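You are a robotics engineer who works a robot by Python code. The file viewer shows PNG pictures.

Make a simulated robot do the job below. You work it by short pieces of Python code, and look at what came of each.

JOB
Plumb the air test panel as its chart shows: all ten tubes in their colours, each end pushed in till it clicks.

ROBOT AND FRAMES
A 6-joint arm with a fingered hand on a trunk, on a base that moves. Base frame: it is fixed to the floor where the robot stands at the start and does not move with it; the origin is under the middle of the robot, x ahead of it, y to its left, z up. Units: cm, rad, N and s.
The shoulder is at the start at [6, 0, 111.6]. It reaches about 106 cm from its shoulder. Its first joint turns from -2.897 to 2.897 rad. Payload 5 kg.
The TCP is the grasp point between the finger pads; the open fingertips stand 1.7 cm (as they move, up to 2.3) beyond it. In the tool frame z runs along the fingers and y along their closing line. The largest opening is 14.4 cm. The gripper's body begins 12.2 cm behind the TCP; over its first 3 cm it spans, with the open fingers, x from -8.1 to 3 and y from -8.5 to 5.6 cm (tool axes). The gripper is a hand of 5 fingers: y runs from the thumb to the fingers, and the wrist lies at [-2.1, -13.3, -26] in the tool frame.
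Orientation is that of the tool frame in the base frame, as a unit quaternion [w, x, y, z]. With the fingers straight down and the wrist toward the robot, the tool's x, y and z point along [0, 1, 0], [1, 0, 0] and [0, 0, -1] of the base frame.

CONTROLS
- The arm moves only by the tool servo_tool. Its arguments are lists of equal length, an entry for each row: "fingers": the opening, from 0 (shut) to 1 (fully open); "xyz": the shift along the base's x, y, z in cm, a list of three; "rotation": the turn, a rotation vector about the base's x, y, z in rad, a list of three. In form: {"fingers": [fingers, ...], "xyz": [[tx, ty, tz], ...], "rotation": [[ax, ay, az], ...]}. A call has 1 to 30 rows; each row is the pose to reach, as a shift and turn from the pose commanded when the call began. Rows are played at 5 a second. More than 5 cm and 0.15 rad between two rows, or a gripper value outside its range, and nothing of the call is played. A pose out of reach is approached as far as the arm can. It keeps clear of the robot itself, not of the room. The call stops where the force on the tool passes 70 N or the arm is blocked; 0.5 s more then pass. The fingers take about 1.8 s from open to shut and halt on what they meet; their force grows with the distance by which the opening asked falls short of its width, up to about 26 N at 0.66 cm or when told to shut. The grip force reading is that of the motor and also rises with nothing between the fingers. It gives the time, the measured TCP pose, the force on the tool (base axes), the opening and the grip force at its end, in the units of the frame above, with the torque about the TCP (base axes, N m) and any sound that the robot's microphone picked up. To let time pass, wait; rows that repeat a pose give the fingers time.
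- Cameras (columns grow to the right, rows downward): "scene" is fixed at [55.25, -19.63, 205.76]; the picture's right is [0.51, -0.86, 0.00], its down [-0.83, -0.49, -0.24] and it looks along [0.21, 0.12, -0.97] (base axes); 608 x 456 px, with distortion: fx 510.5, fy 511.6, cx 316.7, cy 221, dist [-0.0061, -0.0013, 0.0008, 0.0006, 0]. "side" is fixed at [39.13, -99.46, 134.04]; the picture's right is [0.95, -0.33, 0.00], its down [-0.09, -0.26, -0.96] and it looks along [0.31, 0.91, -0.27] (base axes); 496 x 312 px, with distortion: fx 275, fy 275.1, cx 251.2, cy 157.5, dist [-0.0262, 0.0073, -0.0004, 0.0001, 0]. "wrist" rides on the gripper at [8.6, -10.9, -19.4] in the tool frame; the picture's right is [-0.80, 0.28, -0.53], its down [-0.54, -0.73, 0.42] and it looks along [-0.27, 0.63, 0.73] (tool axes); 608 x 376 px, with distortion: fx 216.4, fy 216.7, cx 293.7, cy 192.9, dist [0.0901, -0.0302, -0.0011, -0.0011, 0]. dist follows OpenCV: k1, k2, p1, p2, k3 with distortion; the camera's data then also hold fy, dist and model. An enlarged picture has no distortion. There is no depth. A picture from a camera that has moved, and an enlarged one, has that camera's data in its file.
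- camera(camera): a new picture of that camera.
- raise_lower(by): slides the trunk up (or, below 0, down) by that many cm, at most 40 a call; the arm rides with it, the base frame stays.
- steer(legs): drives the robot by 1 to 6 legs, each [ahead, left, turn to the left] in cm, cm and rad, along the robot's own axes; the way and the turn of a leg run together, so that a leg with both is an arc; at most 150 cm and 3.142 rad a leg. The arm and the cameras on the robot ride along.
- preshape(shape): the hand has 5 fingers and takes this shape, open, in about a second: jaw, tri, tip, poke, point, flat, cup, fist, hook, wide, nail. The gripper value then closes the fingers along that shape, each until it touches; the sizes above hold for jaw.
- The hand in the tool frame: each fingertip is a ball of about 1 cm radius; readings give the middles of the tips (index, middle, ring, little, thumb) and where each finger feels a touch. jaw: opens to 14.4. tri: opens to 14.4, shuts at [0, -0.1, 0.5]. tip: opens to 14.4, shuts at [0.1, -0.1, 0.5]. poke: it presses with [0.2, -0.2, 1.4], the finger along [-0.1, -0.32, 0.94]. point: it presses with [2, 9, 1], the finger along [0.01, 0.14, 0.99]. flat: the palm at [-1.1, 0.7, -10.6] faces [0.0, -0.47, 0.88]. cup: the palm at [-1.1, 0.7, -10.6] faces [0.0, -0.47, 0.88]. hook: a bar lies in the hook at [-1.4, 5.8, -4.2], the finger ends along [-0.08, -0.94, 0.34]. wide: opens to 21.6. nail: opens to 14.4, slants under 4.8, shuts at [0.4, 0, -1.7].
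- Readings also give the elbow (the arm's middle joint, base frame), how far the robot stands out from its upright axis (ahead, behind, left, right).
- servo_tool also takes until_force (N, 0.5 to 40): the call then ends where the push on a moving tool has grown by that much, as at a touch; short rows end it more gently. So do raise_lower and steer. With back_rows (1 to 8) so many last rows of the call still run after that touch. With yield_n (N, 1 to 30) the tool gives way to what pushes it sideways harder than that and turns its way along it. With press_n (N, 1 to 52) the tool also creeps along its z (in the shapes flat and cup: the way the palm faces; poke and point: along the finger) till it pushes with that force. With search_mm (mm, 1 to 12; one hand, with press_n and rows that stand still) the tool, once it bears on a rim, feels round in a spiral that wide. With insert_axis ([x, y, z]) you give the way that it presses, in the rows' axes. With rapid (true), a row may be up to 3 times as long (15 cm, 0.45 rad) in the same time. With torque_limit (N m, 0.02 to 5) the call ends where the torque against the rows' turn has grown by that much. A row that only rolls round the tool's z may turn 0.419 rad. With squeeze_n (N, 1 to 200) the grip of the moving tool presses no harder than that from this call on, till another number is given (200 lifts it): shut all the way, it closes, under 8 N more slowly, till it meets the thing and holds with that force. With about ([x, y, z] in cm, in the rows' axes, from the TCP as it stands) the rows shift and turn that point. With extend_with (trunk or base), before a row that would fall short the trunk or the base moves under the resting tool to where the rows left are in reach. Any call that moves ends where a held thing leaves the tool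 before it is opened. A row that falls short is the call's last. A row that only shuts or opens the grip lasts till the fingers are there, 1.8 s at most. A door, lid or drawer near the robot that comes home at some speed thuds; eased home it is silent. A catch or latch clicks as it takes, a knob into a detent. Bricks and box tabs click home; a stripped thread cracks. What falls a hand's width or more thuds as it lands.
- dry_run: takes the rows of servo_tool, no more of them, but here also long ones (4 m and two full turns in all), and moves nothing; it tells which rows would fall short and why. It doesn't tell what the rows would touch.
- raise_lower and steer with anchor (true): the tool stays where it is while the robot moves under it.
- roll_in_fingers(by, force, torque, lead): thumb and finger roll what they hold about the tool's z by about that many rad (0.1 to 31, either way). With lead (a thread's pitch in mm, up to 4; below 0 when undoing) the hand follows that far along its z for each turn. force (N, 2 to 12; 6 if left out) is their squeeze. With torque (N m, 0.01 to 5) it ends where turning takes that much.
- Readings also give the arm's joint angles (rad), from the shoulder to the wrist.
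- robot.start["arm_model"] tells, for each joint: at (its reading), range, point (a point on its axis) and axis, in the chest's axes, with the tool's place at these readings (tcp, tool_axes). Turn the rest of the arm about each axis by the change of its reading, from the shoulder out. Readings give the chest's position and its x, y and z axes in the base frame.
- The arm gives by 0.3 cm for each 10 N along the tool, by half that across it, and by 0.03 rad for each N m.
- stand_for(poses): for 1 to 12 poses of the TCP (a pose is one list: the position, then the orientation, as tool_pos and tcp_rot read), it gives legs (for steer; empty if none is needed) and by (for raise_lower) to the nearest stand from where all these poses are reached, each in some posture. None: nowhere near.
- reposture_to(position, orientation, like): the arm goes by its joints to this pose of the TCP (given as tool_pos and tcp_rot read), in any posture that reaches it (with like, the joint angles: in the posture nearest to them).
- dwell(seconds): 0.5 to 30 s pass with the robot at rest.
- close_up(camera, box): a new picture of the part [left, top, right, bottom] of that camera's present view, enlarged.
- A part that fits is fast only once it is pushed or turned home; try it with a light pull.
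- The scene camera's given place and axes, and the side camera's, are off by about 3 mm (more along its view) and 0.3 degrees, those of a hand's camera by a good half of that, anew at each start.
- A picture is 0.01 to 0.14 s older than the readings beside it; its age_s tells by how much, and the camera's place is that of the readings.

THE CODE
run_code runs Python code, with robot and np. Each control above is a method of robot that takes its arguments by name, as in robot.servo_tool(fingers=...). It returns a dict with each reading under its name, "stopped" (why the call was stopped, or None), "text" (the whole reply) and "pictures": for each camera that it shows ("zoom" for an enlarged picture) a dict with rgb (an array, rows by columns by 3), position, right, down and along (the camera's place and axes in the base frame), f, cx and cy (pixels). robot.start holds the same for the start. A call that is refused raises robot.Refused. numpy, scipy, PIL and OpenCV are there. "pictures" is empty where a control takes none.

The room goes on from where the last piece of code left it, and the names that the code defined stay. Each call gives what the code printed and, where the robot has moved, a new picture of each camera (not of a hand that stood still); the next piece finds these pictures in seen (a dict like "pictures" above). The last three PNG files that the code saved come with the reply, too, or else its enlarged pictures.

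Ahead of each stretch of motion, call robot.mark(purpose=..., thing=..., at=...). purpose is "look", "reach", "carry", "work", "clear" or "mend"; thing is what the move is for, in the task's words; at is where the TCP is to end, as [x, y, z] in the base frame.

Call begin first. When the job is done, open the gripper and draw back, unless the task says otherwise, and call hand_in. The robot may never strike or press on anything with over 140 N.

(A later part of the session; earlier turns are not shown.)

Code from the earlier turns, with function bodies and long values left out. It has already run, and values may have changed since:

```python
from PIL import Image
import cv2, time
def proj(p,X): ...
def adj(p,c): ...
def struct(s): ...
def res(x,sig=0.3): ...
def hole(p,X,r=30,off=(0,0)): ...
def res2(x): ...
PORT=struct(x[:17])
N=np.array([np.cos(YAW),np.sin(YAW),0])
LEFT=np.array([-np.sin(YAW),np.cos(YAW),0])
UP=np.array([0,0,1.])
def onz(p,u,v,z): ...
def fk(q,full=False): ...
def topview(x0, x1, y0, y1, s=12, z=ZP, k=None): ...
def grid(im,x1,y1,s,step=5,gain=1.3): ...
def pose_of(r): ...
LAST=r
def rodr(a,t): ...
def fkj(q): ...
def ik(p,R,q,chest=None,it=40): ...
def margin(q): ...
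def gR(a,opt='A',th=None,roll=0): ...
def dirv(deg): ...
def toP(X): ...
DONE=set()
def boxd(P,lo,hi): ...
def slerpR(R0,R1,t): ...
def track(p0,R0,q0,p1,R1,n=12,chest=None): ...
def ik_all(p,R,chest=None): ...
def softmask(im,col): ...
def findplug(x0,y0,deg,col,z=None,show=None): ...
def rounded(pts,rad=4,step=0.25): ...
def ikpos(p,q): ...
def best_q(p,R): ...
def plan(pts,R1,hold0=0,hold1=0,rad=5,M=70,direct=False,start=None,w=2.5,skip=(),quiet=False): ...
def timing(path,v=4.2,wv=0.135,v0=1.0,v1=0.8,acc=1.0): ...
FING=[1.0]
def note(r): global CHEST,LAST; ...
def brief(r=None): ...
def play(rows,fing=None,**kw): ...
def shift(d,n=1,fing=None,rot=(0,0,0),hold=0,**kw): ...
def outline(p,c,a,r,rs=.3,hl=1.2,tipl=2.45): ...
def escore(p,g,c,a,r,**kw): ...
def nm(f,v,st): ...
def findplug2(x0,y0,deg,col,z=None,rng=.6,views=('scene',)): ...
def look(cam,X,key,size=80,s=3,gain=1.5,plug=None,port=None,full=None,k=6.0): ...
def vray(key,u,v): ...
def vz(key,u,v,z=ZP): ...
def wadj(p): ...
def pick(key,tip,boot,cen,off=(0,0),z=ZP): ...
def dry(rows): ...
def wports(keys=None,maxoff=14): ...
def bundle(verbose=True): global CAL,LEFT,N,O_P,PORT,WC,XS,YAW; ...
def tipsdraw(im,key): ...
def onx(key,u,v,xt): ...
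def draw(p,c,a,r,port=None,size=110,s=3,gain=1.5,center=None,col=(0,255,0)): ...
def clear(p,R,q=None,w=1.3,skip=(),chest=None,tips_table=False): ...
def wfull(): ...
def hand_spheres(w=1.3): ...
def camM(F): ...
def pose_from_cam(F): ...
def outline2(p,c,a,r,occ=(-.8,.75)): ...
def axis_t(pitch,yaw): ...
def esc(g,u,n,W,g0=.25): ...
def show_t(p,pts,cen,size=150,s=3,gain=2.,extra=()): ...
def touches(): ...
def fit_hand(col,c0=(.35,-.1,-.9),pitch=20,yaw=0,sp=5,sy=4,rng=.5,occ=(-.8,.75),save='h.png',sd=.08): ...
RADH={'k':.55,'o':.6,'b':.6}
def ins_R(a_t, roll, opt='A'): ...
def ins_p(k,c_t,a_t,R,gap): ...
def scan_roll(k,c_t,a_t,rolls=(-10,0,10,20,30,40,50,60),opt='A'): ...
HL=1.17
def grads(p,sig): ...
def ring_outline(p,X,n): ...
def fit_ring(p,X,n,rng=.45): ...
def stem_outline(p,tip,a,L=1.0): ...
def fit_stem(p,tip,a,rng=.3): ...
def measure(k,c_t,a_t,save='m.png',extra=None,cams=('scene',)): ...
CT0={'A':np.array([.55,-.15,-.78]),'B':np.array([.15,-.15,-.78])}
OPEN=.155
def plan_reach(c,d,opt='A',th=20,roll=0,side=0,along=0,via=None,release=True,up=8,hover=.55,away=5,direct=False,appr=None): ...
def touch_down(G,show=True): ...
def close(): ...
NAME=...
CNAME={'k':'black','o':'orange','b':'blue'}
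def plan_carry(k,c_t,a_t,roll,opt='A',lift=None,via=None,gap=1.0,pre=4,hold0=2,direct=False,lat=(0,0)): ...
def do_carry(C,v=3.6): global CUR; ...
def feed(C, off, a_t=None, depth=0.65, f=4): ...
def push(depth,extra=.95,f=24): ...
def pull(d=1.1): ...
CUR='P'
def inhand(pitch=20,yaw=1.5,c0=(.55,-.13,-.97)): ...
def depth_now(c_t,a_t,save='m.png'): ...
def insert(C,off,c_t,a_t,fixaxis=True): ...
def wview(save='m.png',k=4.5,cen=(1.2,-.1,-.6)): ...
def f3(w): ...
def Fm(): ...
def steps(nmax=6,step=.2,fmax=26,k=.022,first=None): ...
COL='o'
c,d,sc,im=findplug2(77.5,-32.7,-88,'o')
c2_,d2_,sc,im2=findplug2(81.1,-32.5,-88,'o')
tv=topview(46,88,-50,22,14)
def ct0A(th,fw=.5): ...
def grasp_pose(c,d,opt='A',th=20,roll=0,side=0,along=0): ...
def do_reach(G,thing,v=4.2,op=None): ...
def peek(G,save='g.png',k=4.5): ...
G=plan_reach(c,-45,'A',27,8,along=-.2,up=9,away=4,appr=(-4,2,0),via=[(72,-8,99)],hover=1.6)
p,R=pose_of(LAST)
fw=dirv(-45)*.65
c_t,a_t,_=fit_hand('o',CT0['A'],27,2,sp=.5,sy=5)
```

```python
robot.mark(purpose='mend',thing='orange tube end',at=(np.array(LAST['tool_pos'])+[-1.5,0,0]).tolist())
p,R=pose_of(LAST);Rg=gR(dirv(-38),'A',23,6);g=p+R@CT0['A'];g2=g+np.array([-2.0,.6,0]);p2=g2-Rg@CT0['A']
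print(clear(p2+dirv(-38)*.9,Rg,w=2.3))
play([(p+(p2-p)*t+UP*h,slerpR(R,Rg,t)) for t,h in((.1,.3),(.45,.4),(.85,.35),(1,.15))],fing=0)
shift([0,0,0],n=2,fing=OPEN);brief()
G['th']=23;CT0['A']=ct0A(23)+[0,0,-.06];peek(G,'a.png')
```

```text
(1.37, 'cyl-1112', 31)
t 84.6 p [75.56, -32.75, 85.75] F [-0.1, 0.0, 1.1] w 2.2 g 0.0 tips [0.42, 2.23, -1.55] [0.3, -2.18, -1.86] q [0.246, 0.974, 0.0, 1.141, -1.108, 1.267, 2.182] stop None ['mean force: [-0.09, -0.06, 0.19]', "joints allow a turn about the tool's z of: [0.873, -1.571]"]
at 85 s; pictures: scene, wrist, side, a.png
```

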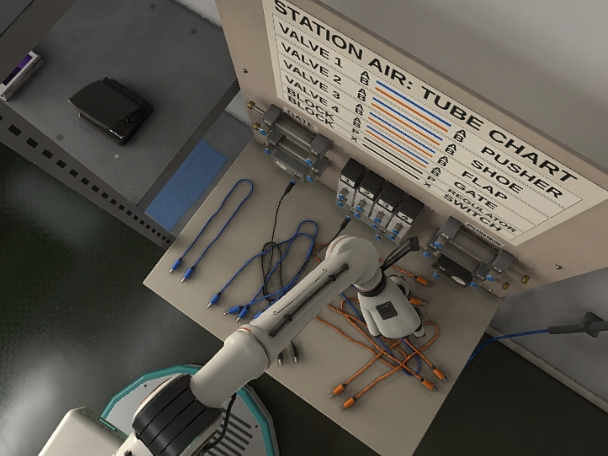

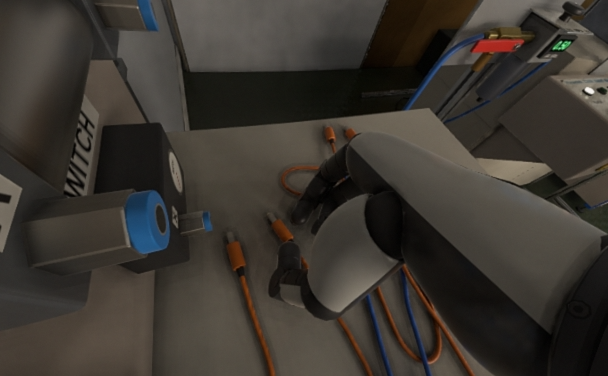

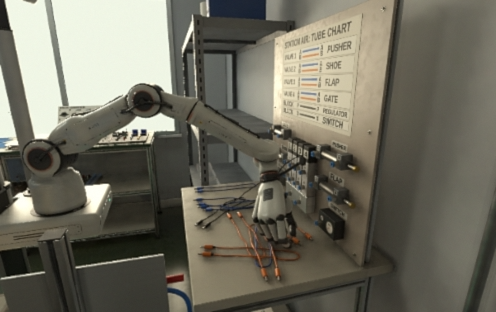

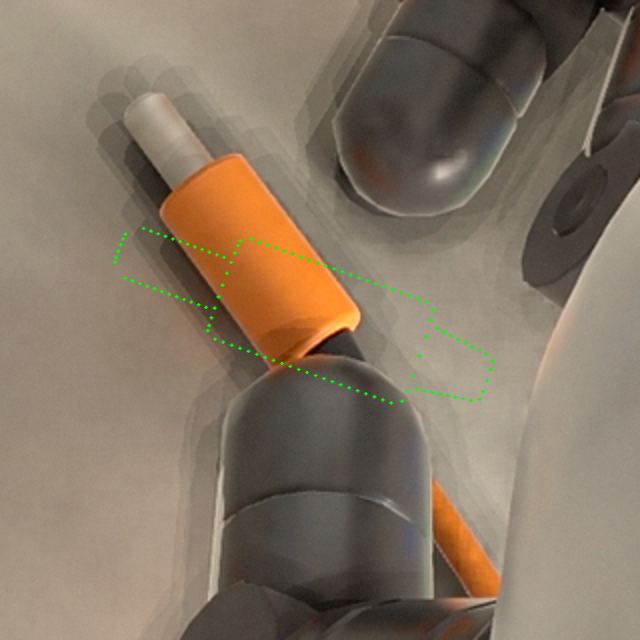

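```python
fw=dirv(-38)*1.2-np.cross(UP,dirv(-38))*.3
print(clear(pose_of(LAST)[0]+fw,Rg,w=2.3))
shift(fw,n=2);close();peek(G,'b.png')
open('/workdir/lib7.py','w').write(r'''
def fit_hand(col,c0=(.5,-.13,-.9),pitch=20,yaw=0,sp=5,sy=4,rng=.9,occ=(-.8,.75),save='h.png',sd=.08,yr=.5):
    r=RADH[col];c0=np.array(c0,float);p=toolcam(wzoom(c0+axis_t(pitch,yaw)*.35,k=5.2))
    vd=c0-p['position'];vd/=np.linalg.norm(vd);a0=axis_t(pitch,yaw);e1=a0-vd*(a0@vd);e1/=np.linalg.norm(e1);e2=np.cross(vd,e1)
    def un(v): return c0+e1*v[0]+e2*v[1]+vd*v[2],axis_t(pitch+v[3]*20,yaw+v[4]*20)
    m=None
    if col!='k':
        a=p['rgb'].astype(np.float32);x=(a[...,0]-a[...,2])/(a[...,0]+a[...,2]+10);m=np.clip((x-.3)/.15,0,1) if col=='o' else np.clip((-x-.2)/.15,0,1)*np.clip((a[...,2]/(a[...,1]+5)-1.5)/.15,0,1)
        m=cv2.GaussianBlur(m,(0,0),1.5)
    def colour(c,a):
        s=np.cross(a,vd);s/=np.linalg.norm(s)
        I=[c+a*(HL-.1)+s*k for k in(-.4,-.2,0,.2,.4)]+[c+a*t+s*k*(r-.1) for t in(.75,.95) for k in(-1,1)]
        O=[c+a*(HL+.15)+s*k for k in(-.5,-.4,.4,.5)]+[c+a*t+s*k*(r+.1) for t in(.75,.95) for k in(-1,1)]
        u=proj(p,np.array(I+O)).astype(np.float32)[None];w=cv2.remap(m,u[...,0],u[...,1],cv2.INTER_LINEAR)[0]
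        return w[:len(I)].mean()-w[len(I):].mean()
    v=None
    for sig in(3,1.3):
        g=grads(p,sig)
        def f(v):
            c,a=un(v);return -esc(g,*outline2(p,c,a,r,occ))+.004*((v[2]/sd)**2+(v[3]*20/sp)**2+(v[4]*20/sy)**2)*(.3 if sig==3 else 1)-(0 if m is None else .2*colour(c,a))
        if v is None:
            cand=sorted((f(w),w) for w in[(i,j,0,k*.6*(sp>1),k*.6) for i in np.arange(-rng,rng+.01,.1) for j in np.arange(-.3,.31,.1) for k in np.arange(-yr,yr+.01,.167)])[:4]
            o=min((nm(f,w,.05) for _,w in cand),key=lambda o:o.fun)
        else: o=nm(f,v,.04)
        v=o.x
    c,a=un(v);print('in hand c',c,'pitch',round(pitch+v[3]*20,1),'yaw',round(yaw+v[4]*20,1),'score',round(-o.fun,3))
    im=show_t(p,outline2(p,c,a,r,occ)[0],c+a*.3,size=165,s=2)
    if save: Image.fromarray(im).save(save)
    return c,a,im
''')
exec(open('/workdir/lib7.py').read())
c_t,a_t,_=fit_hand('o',CT0['A'],23,2,sp=.5,sy=8)
```

```text
(0.94, 'cyl-1112', 31)
t 87.7 p [76.28, -33.69, 85.53] F [1.1, -0.5, 2.7] w 0.58 g 5.6 tips [0.51, 1.16, -1.6] [0.34, -1.51, -1.75] q [0.257, 1.009, 0.0, 1.082, -1.105, 1.283, 2.15] stop None ['mean force: [0.82, -0.08, 2.56]', 'touch: [[0.71, 0.39, -0.92], -, -, -, [0.12, -0.72, -1.2]]', "joints allow a turn about the tool's z of: [0.698, -1.571]"]
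in hand c [ 0.142 -0.117 -0.993] pitch 22.8 yaw 6.9 score 0.715
at 88 s; pictures: scene, wrist, side, b.png, h.png
```

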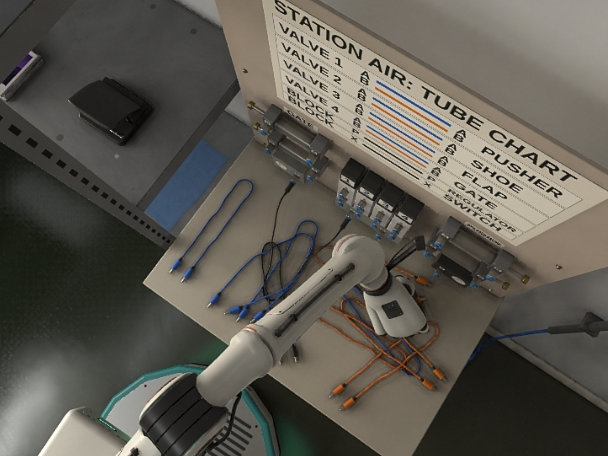

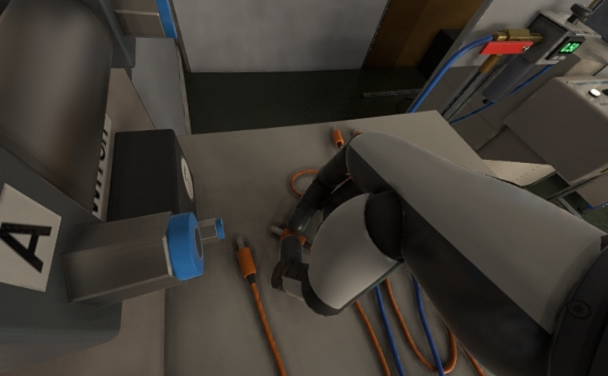

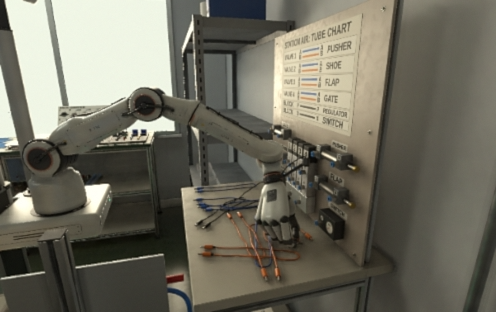

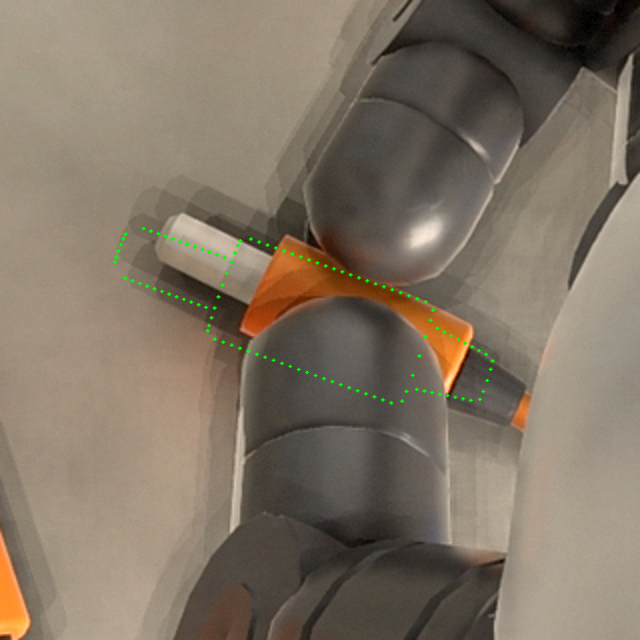

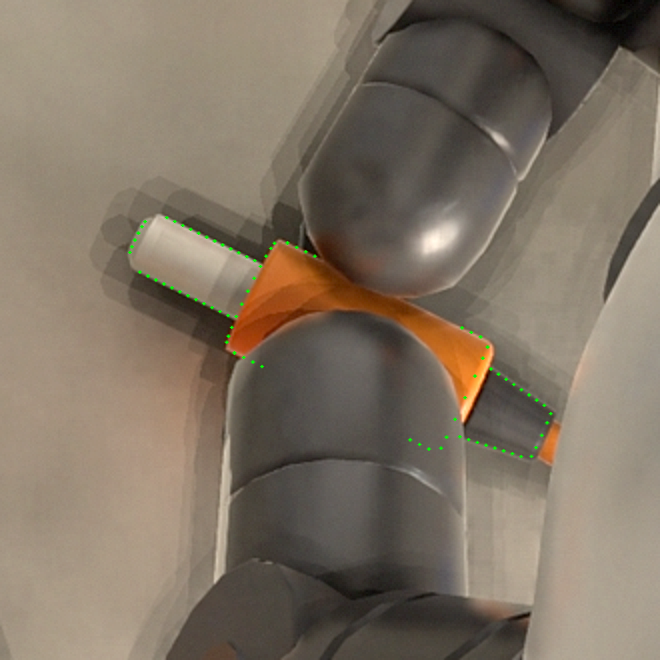

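```python
p,R=pose_of(LAST)
R1=gR(dirv(-15),'A',23,20);p1=np.array([45.,-13,118])
path,info=plan([p+[-1.5,0,3],[68,-32,108],p1],R1,hold0=2.5,rad=10,w=1.3)
assert info['clear'][0]>.2 and info['ok']
robot.mark(purpose='carry',thing='orange tube, drawn out from under the panel',at=p1.tolist())
play(timing(path,v=3.6,v0=.6,v1=.6,acc=.6),fing=0,squeeze_n=200);brief()
c_t,a_t,_=fit_hand('o',c_t,23,4,sp=3,sy=4)
tv=topview(56,88,-45,5,16);Image.fromarray(grid(tv,88,5,16)).save('b.png')
```

```text
{'ok': True, 'L': np.float64(54.1), 'rot': 0.52, 'margin': np.float64(0.42), 'j6min': np.float64(1.28), 'j4min': np.float64(1.08), 'clear': (0.16, 'PA', 31), 'at': 0.04, 'q': array([ 0.19, -0.47,  2.15, -0.77,  1.39,  1.54])}
Traceback (most recent call last):
  File "code62", line 5, in <module>
    assert info['clear'][0]>.2 and info['ok']
           ^^^^^^^^^^^^^^^^^^^^^^^^^^^^^^^^^^
AssertionError
at 88 s; pictures: none, as the robot has not moved
```

```python
path,info=plan([p+[-3,.3,2.2],[66,-31,108],p1],R1,hold0=2.5,rad=10,w=1.3)
assert info['clear'][0]>.5 and info['ok']
robot.mark(purpose='carry',thing='orange tube, drawn out from under the panel',at=p1.tolist())
play(timing(path,v=3.6,v0=.6,v1=.6,acc=.6),fing=0,squeeze_n=200);brief()
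c_t,a_t,_=fit_hand('o',c_t,23,4,sp=3,sy=4)
tv=topview(56,88,-45,5,16);Image.fromarray(grid(tv,88,5,16)).save('b.png')
```

```text
{'ok': True, 'L': np.float64(53.3), 'rot': 0.52, 'margin': np.float64(0.42), 'j6min': np.float64(1.26), 'j4min': np.float64(1.08), 'clear': (0.98, 'PA', 31), 'at': 0.01, 'q': array([ 0.19, -0.47,  2.15, -0.77,  1.39,  1.54])}
t 92.5 p [45.03, -12.97, 117.86] F [0.4, 0.6, -1.4] w 0.16 g 26.1 tips [0.51, 1.16, -1.6] [0.34, -1.45, -1.84] q [0.192, -0.463, 0.0, 2.147, -0.763, 1.384, 1.541] stop None ['touch: [[0.19, 0.39, -1.0], -, -, -, [0.05, -0.61, -1.0]]', "joints allow a turn about the tool's z of: [2.793, -0.524]"]
in hand c [ 0.141 -0.098 -1.069] pitch 20.0 yaw 1.8 score 0.667
at 93 s; pictures: scene, wrist, side, h.png, b.png
```

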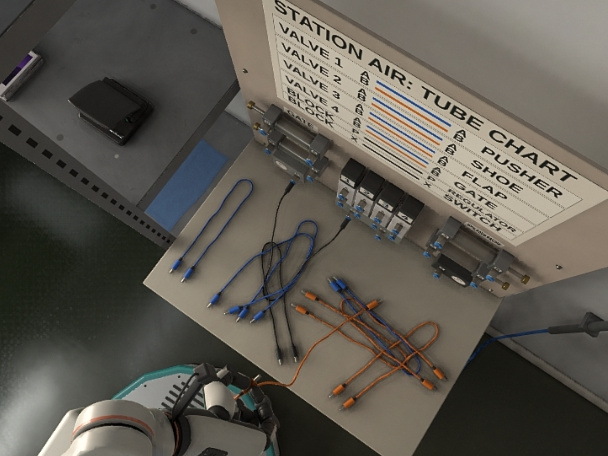

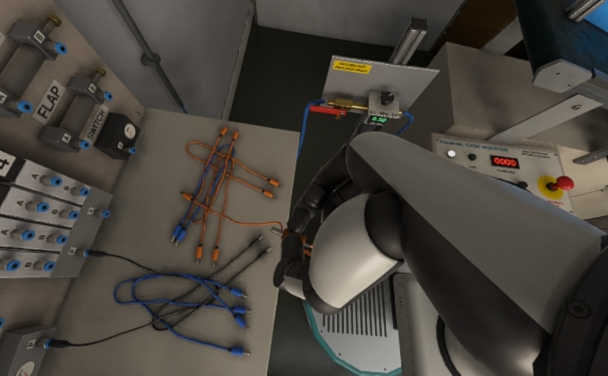

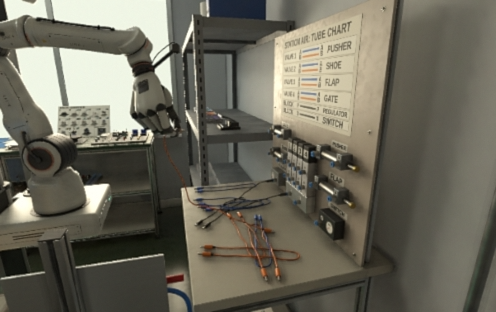

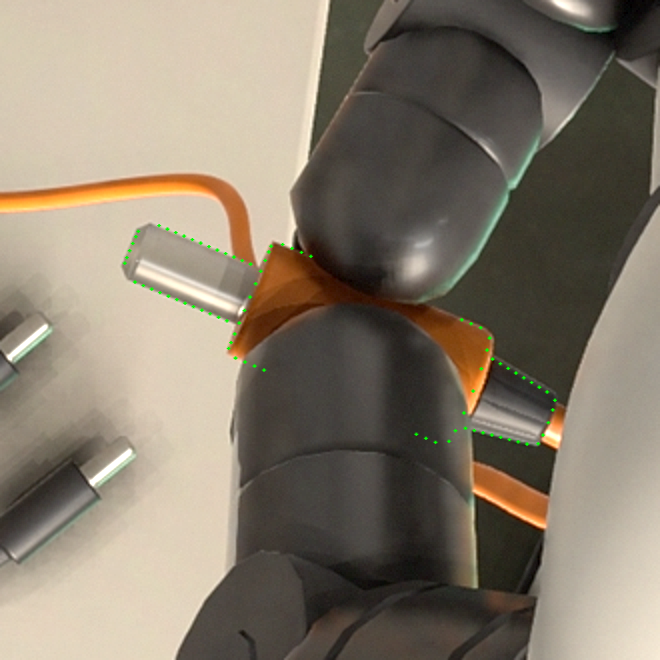

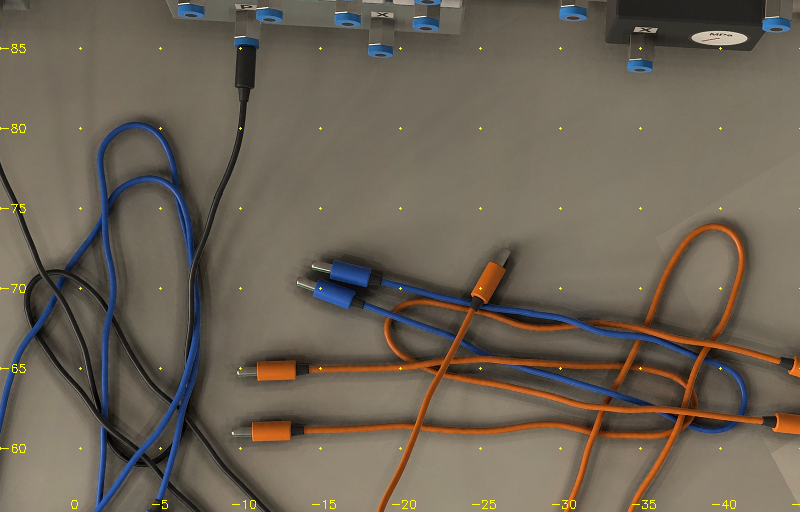

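```python
p,R=pose_of(LAST)
C=plan_carry('SB',c_t,a_t,25,lift=np.array([62,2,113])-p,pre=6,hold0=0)
assert C['info']['clear'][0]>.3
do_carry(C)
def inhand(c0,pitch,yaw):
    c_t,a_t,im=fit_hand(COL,c0,pitch,yaw,sp=2.5,sy=2.5,save=None,sd=.05,rng=.5);return c_t,a_t
c_t,a_t=inhand(c_t,21,2);C['c_t']=c_t
off,both=measure('SB',c_t,a_t)
```

```text
{'ok': True, 'L': np.float64(48.8), 'rot': 0.35, 'margin': np.float64(0.42), 'j6min': np.float64(1.21), 'j4min': np.float64(1.17), 'clear': (2.12, 'SB', 0), 'at': 0.97, 'q': array([-0.21,  0.69,  1.17, -0.68,  1.26,  1.77])}
seated (1.47, 'GB', 4)
t 97.4 p [81.69, 11.07, 101.77] F [-1.1, -0.3, 0.1] w 0.17 g 25.5 tips [0.55, 1.1, -1.62] [0.27, -1.24, -1.79] q [-0.204, 0.672, 0.0, 1.19, -0.682, 1.248, 1.77] stop None ['touch: [[0.22, 0.36, -1.05], -, -, -, [0.34, -0.67, -1.09]]', "joints allow a turn about the tool's z of: [0.698, -1.047]"]
in hand c [ 0.165 -0.075 -1.09 ] pitch 20.3 yaw 2.8 score 0.698
tip-port (N,left,up): by pose [-0.98 -0.14  0.16] wrist [-0.86 -0.18  0.17] view [ 0.09 -0.05 -0.99] ring 0.6
scene ring 0.58 stem 0.57 resid [0.04 0.04 0.02]
both [-0.85 -0.17  0.27] axis [-0.39 -0.49]
at 97 s; pictures: scene, wrist, side, m.png
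```

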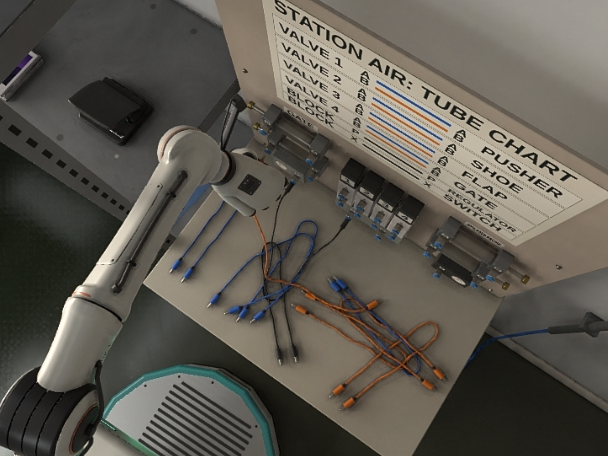

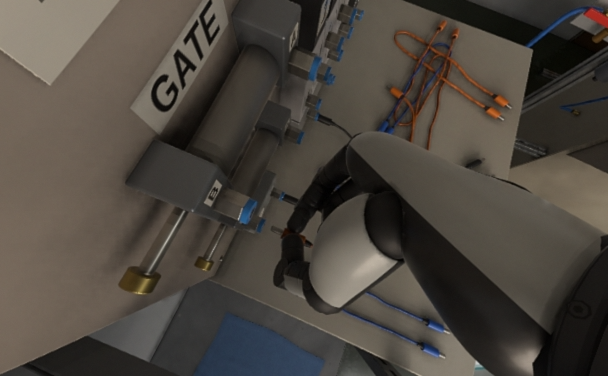

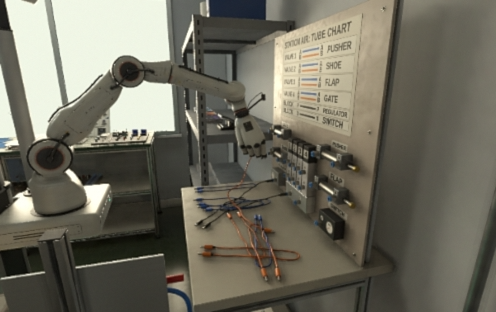

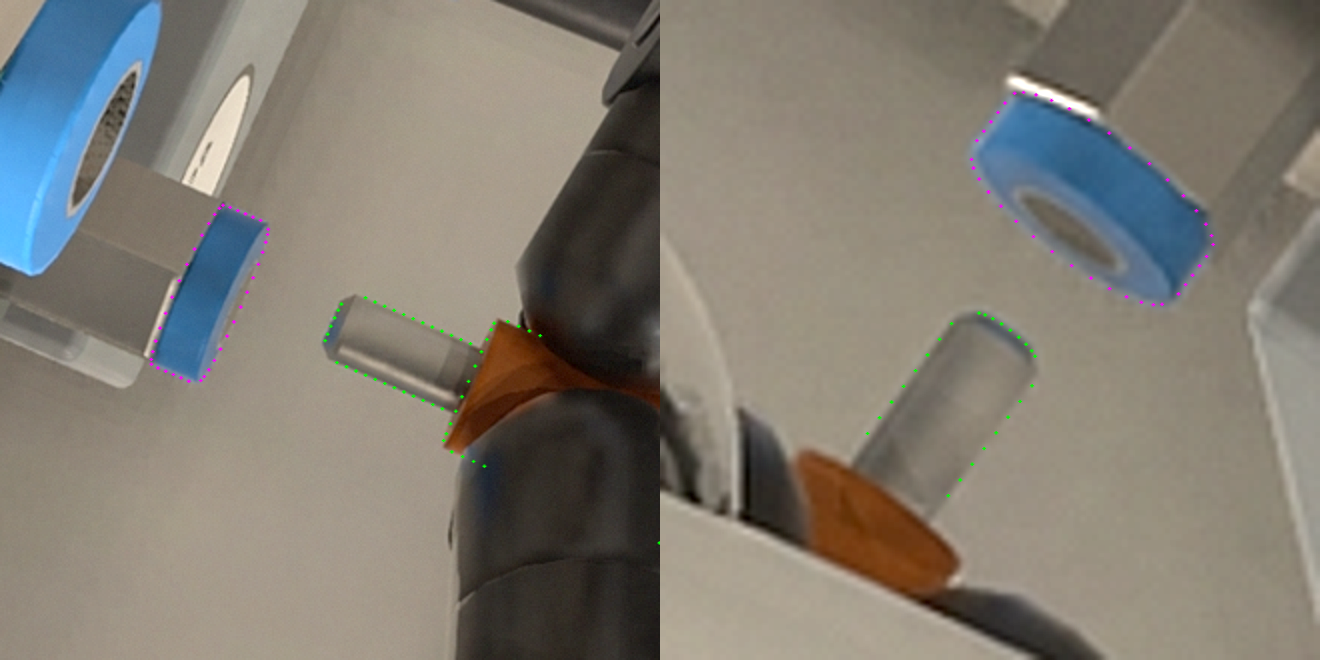

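```python
open('/workdir/lib8.py','w').write(r'''
def heard(): return [l for l in LAST['text'].split('\n') if l.startswith('heard')]
def snapped(): return any('snap' in l or 'click' in l for l in heard())
def steps(lst,fmax=24,k=.02):
    for i,st in enumerate(lst):
        F=Fm();lat=F-N*(F@N)
        if -F@N>fmax: break
        if 'mean force' not in LAST: lat=lat*0
        n=max(1,int(np.ceil(st/.3)))
        shift(N*st+lat*k,n=n,hold=2)
        print(' step',st,'F',f3(Fm()),'g',LAST['grip_force'],'w',LAST['width'],heard())
        if snapped(): return True
    return False
def insert(C,off,c_t,a_t,fixaxis=True,bias=.13,lst=None):
    global CH,AH
    C['c_t']=c_t;feed(C,off-UP*bias,a_t if fixaxis else None)
    dp,c2,a2,o2=depth_now(c_t,a_t);CH,AH=c2,a2
    if dp<.22: print('NOT ENTERED');return False
    ok=steps(lst or [max(1.3-dp,.3),.25,.2,.2,.2])
    if not ok: print('NO SNAP');dp,CH,AH,_=depth_now(c2-a2*.3,a2);return False
    pull(max(-Fm()@N,4)*.042+.2);wview();return True
def boot_push(c_t,a_t):
    F=-Fm()@N;un=max(F,0)*.04
    c_un=c_t+a_t*max(F,0)*.018;back=un+2.05+(.2-c_un[0])/a_t[0]
    robot.mark(purpose='work',thing=CNAME[COL]+' tube end into '+NAME[CUR],at=C['ps'].tolist())
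    note(robot.servo_tool(fingers=[0,.115,.115,.115],xyz=[(-N*un*.85).tolist(),(-N*un).tolist(),(-N*(un+back)/2).tolist(),(-N*back).tolist()],rotation=[[0,0,0]]*4));FING[0]=.115
    shift([0,0,0],n=1,fing=0,squeeze_n=200);brief();wview('a.png')
    ok=steps([.55,.25,.2,.2,.2,.2,.2])
    if ok: pull(max(-Fm()@N,4)*.042+.2)
    wview();return ok
''')
exec(open('/workdir/lib8.py').read())
insert(C,(off+both)/2,c_t,a_t,lst=[.85,.25,.2,.2])
```

```text
t 99.2 p [82.57, 11.26, 101.56] F [-0.7, 0.4, -0.3] w 0.29 g 26.1 tips [0.52, 1.11, -1.69] [0.19, -1.31, -1.92] q [-0.204, 0.707, 0.0, 1.14, -0.686, 1.267, 1.756] stop stopped in row 6: the force on the tool changed by as much as was asked; the commanded pose now lies on the row's line, as far along as the tool got ['touch: [[0.36, 0.36, -1.1], -, -, -, [0.04, -0.54, -1.29]]', "joints allow a turn about the tool's z of: [0.698, -1.047]", "stopped in row 6: the force on the tool changed by as much as was asked; the commanded pose now lies on the row's line, as far along as the tool got"]
in hand c [ 0.148 -0.059 -1.1  ] pitch 19.8 yaw 1.7 score 0.717
tip-port (N,left,up): by pose [-0.13  0.12 -0.02] wrist [ 0.05  0.06 -0.  ] view [ 0.06 -0.06 -1.  ] ring 0.66
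both [ 0.05  0.06 -0.  ] axis [0.43 0.41]
NOT ENTERED
at 99 s; pictures: scene, wrist, side, m.png
```

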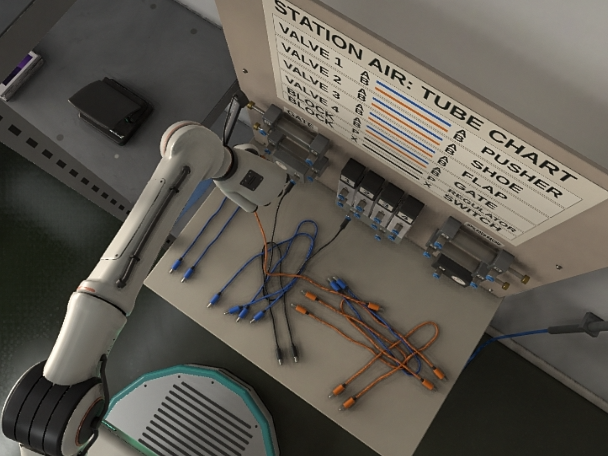

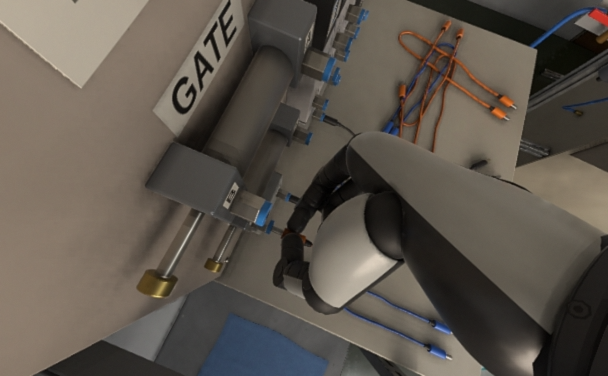

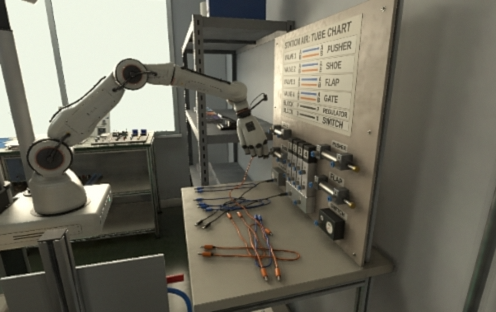

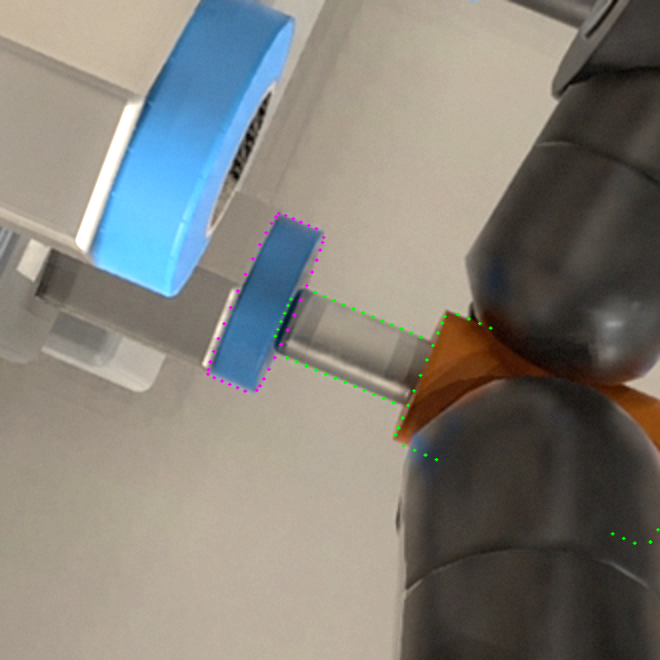

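```python
X=PORT['SB'];pl=(X-N*2.46,N)
ims=[look('scene',X-N*.5,'c',size=55,s=6,gain=1.8),look('scene',X-N*.5,'c',size=55,s=6,plug=pl,port=X,gain=1.8)]
ims2=[look('side',X-N*.5,'s',size=33,s=10,gain=2.2),look('side',X-N*.5,'s',size=33,s=10,plug=pl,port=X,gain=2.2)]
Image.fromarray(np.vstack([np.hstack(ims),np.hstack(ims2)])).save('a.png')
off,both=measure('SB',CH,AH,save=None)
```

```text
tip-port (N,left,up): by pose [-0.13  0.12 -0.02] wrist [ 0.05  0.06 -0.  ] view [ 0.06 -0.06 -1.  ] ring 0.66
scene ring 0.52 stem 0.58 resid [-0.03  0.04  0.  ]
both [0.03 0.07 0.03] axis [0.43 0.41]
at 99 s; pictures: a.png
```

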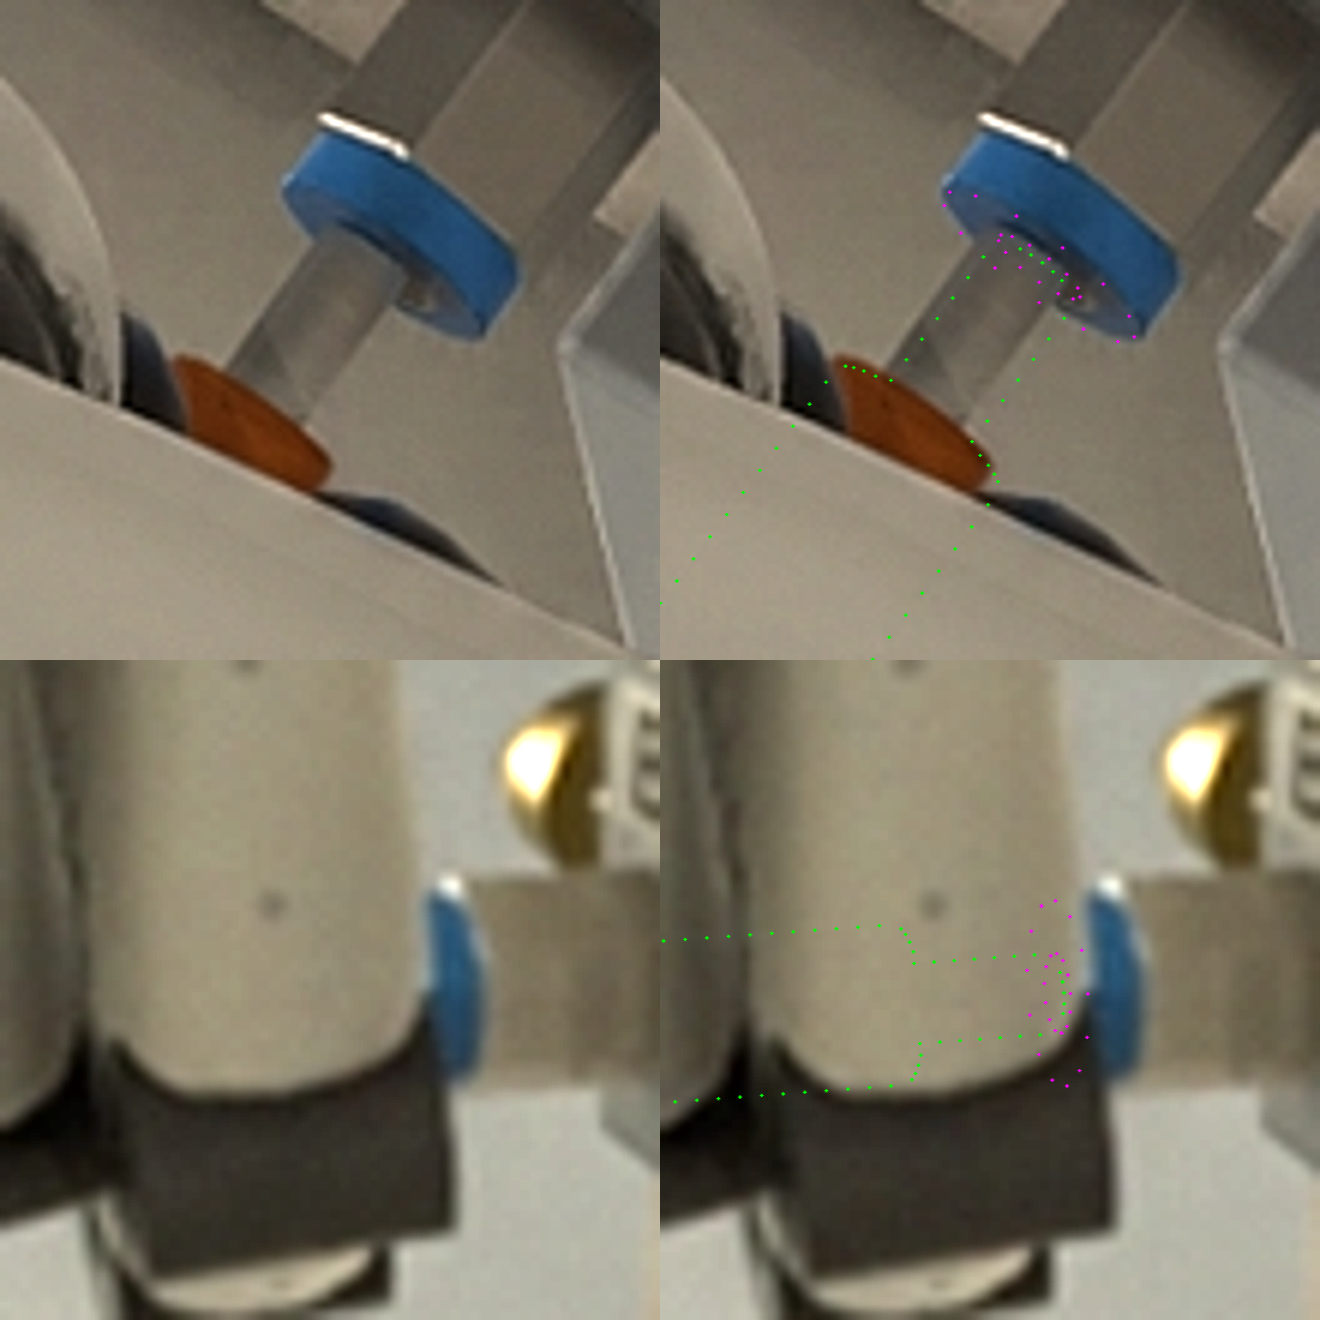

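```python
src=open('/workdir/lib5.py').read().replace("vd[None]/.15","vd[None]/.25").replace("(np.eye(3)-np.outer(vd,vd))/.03","(np.eye(3)-np.outer(vd,vd))/.02").replace("A.append(M/.03);B.append(M@(o3-X2)/.03)","A.append(M/.02);B.append(M@(o3-X2)/.02)")
open('/workdir/lib5.py','w').write(src);exec(src)
cor=-UP*.19-LEFT*.07
rows=[cor*.6-N*.15,cor-N*.05,cor+N*.2,cor+N*.45,cor+N*.7]
note(robot.servo_tool(fingers=[0]*5,xyz=[r_.tolist() for r_ in rows],rotation=[[0,0,0]]*5,until_force=4));brief()
dp,CH,AH,o2=depth_now(CH,AH)
if dp>.22:
    ok=steps([1.25-dp,.25,.2,.2]);dp,CH,AH,_=depth_now(CH-AH*.3,AH)
```

```text
t 100.9 p [83.06, 11.19, 101.45] F [3.0, -0.9, 0.9] w 0.27 g 25.8 tips [0.52, 1.11, -1.69] [0.45, -1.32, -1.87] q [-0.202, 0.721, 0.0, 1.119, -0.686, 1.272, 1.749] stop stopped in row 5: the force on the tool changed by as much as was asked; the commanded pose now lies on the row's line, as far along as the tool got ['touch: [[0.25, 0.42, -1.15], -, -, -, [0.27, -0.62, -1.35]]', "joints allow a turn about the tool's z of: [0.524, -1.047]", "stopped in row 5: the force on the tool changed by as much as was asked; the commanded pose now lies on the row's line, as far along as the tool got"]
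in hand c [ 0.198 -0.054 -1.098] pitch 19.3 yaw 1.8 score 0.658
tip-port (N,left,up): by pose [ 0.41  0.05 -0.1 ] wrist [ 0.56 -0.02 -0.09] view [ 0.04 -0.06 -1.  ] ring 0.67
both [ 0.56 -0.02 -0.09] axis [0.12 0.85]
 step 0.6940551885447525 F [-10.29  -1.99   0.76] g 26.1 w 0.27 []
 step 0.25 F [-12.38  -0.94   0.19] g 26.0 w 0.27 []
 step 0.2 F [-15.91   0.4    2.07] g 26.2 w 0.28 []
 step 0.2 F [-13.91   0.5    1.97] g 25.7 w 0.28 []
in hand c [-0.025 -0.051 -1.181] pitch 19.5 yaw -1.0 score 0.551
tip-port (N,left,up): by pose [ 0.99  0.15 -0.1 ] wrist [ 1.1   0.05 -0.09] view [-0.   -0.05 -1.  ] ring 0.52
both [ 1.1   0.05 -0.09] axis [2.36 1.65]
at 104 s; pictures: scene, wrist, side, m.png
```

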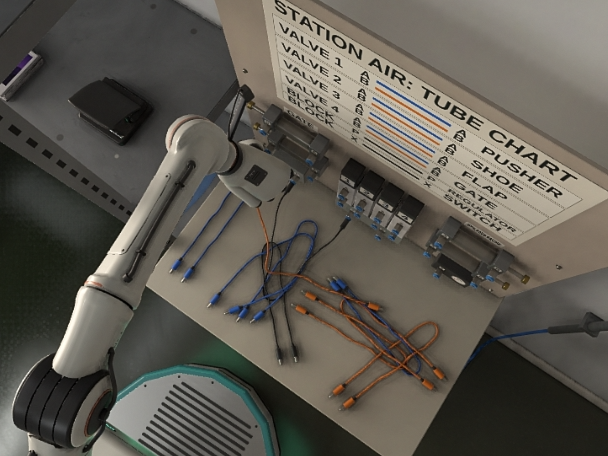

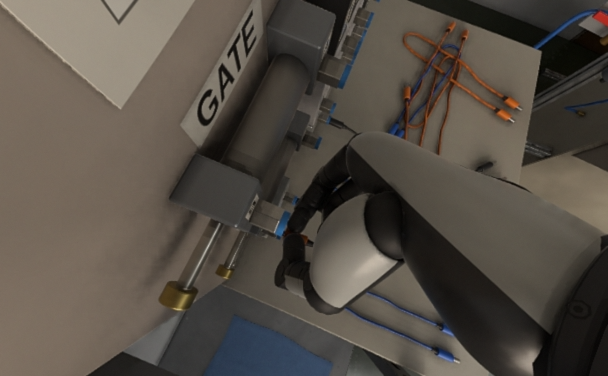

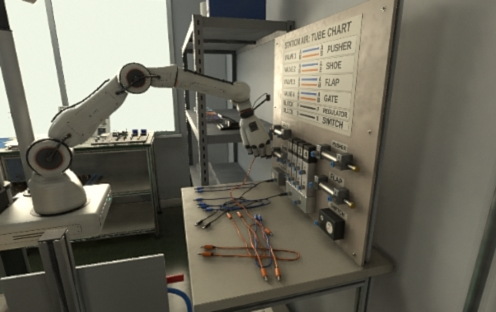

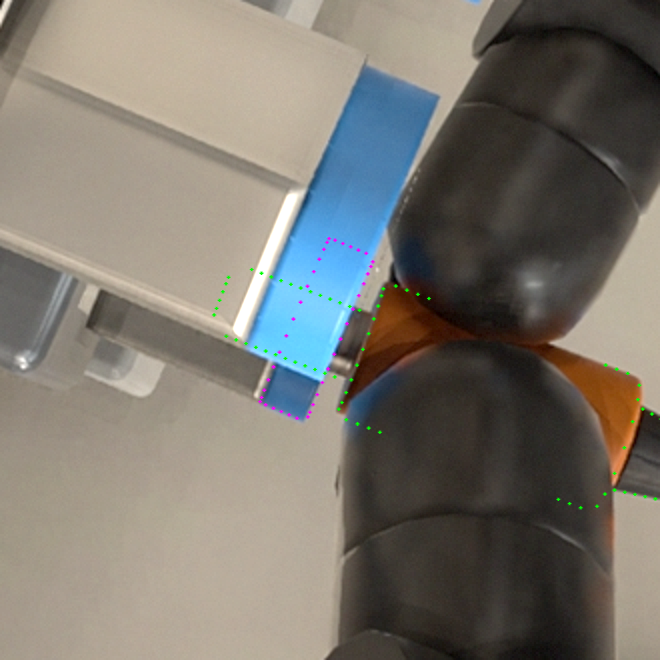

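```python
ok=steps([.25,.2,.15])
if ok: pull(max(-Fm()@N,4)*.042+.2)
wview()
tv=topview(46,88,-50,8,18);Image.fromarray(grid(tv,88,8,18)).save('b.png')
```

```text
step 0.25 F [-16.87   0.07  -0.36] g 26.1 w 0.28 ['heard: snap']
t 105.8 p [83.92, 10.99, 101.52] F [5.2, 1.0, -2.1] w 0.2 g 26.3 tips [0.52, 1.08, -1.43] [0.22, -1.33, -1.8] q [-0.199, 0.745, 0.0, 1.073, -0.691, 1.299, 1.731] stop None ['touch: [[0.54, 0.39, -1.03], -, -, -, [0.35, -0.6, -1.17]]', "joints allow a turn about the tool's z of: [0.524, -1.047]"]
at 106 s; pictures: scene, wrist, side, m.png, b.png
```

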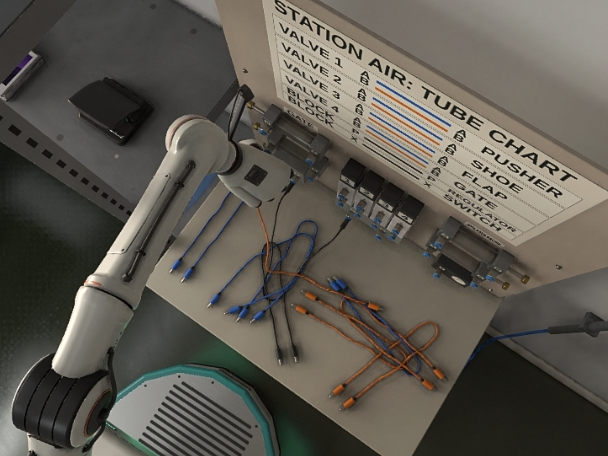

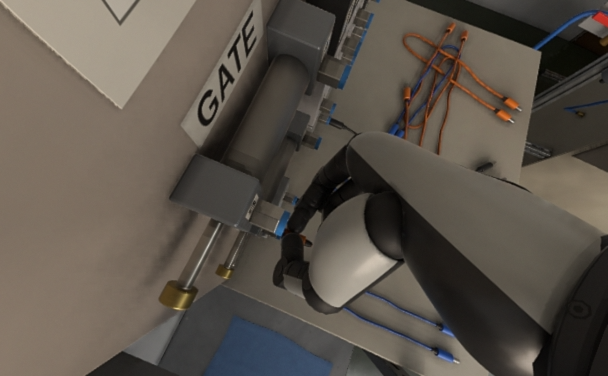

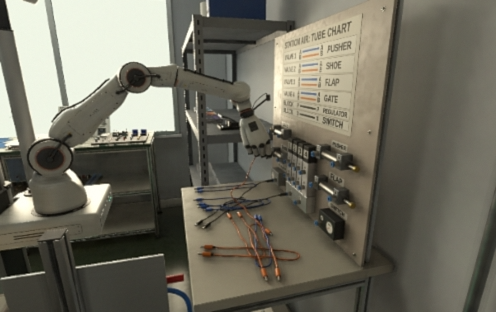

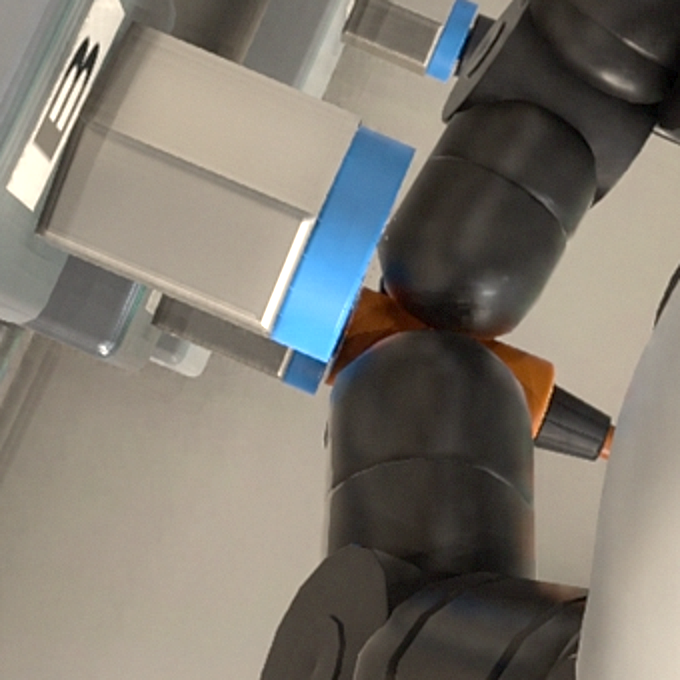

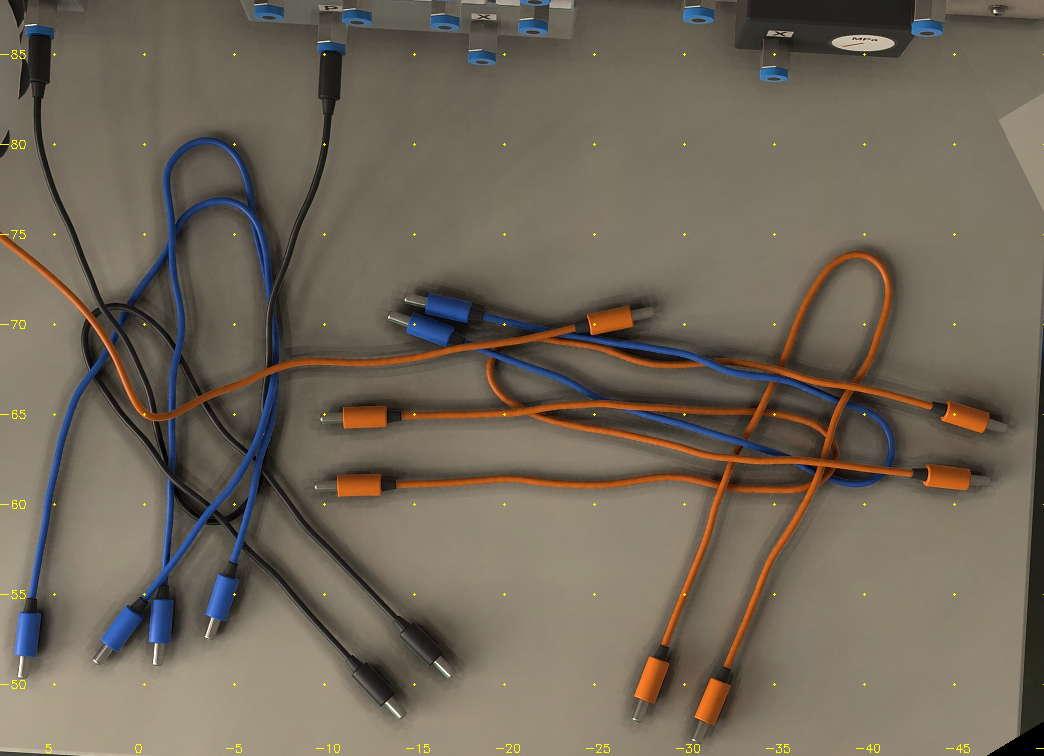

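```python
c,d,sc,im=findplug2(70.2,-26,-77,'o');print(c,d,sc);Image.fromarray(im).save('a.png')
psi=-62;lf=np.cross(UP,dirv(psi))
G=plan_reach(c,psi,'A',26,2,side=.4,along=.0,up=10,away=5,appr=(-3,2,0),via=[(70,-5,106)],hover=1.0)
print(clear(G['pg']+lf*2,G['Rg'],w=2.3))
assert G['info']['clear'][0]>.2
do_reach(G,'orange tube end');peek(G,k=3.5)
```

```text
[ 70.165 -25.89   86.52 ] -77.71658997722419 0.5314057322968297
{'ok': True, 'L': np.float64(54.5), 'rot': 1.17, 'margin': np.float64(0.6), 'j6min': np.float64(1.28), 'j4min': np.float64(1.06), 'clear': (1.89, 'GB', 27), 'at': 0.0, 'q': array([ 0.12,  1.01,  1.09, -1.2 ,  1.72,  2.4 ])}
at grasp (1.7, 'table', 14)
(1.61, 'valves', 31)
t 112.2 p [70.06, -25.65, 86.75] F [-1.4, -0.4, 0.3] w 2.31 g 0.0 tips [0.32, 2.17, -1.6] [0.25, -2.26, -1.78] q [0.115, 0.995, 0.0, 1.117, -1.194, 1.707, 2.424] stop None ["joints allow a turn about the tool's z of: [1.047, -2.269]"]
at 112 s; pictures: scene, wrist, side, a.png, g.png
```

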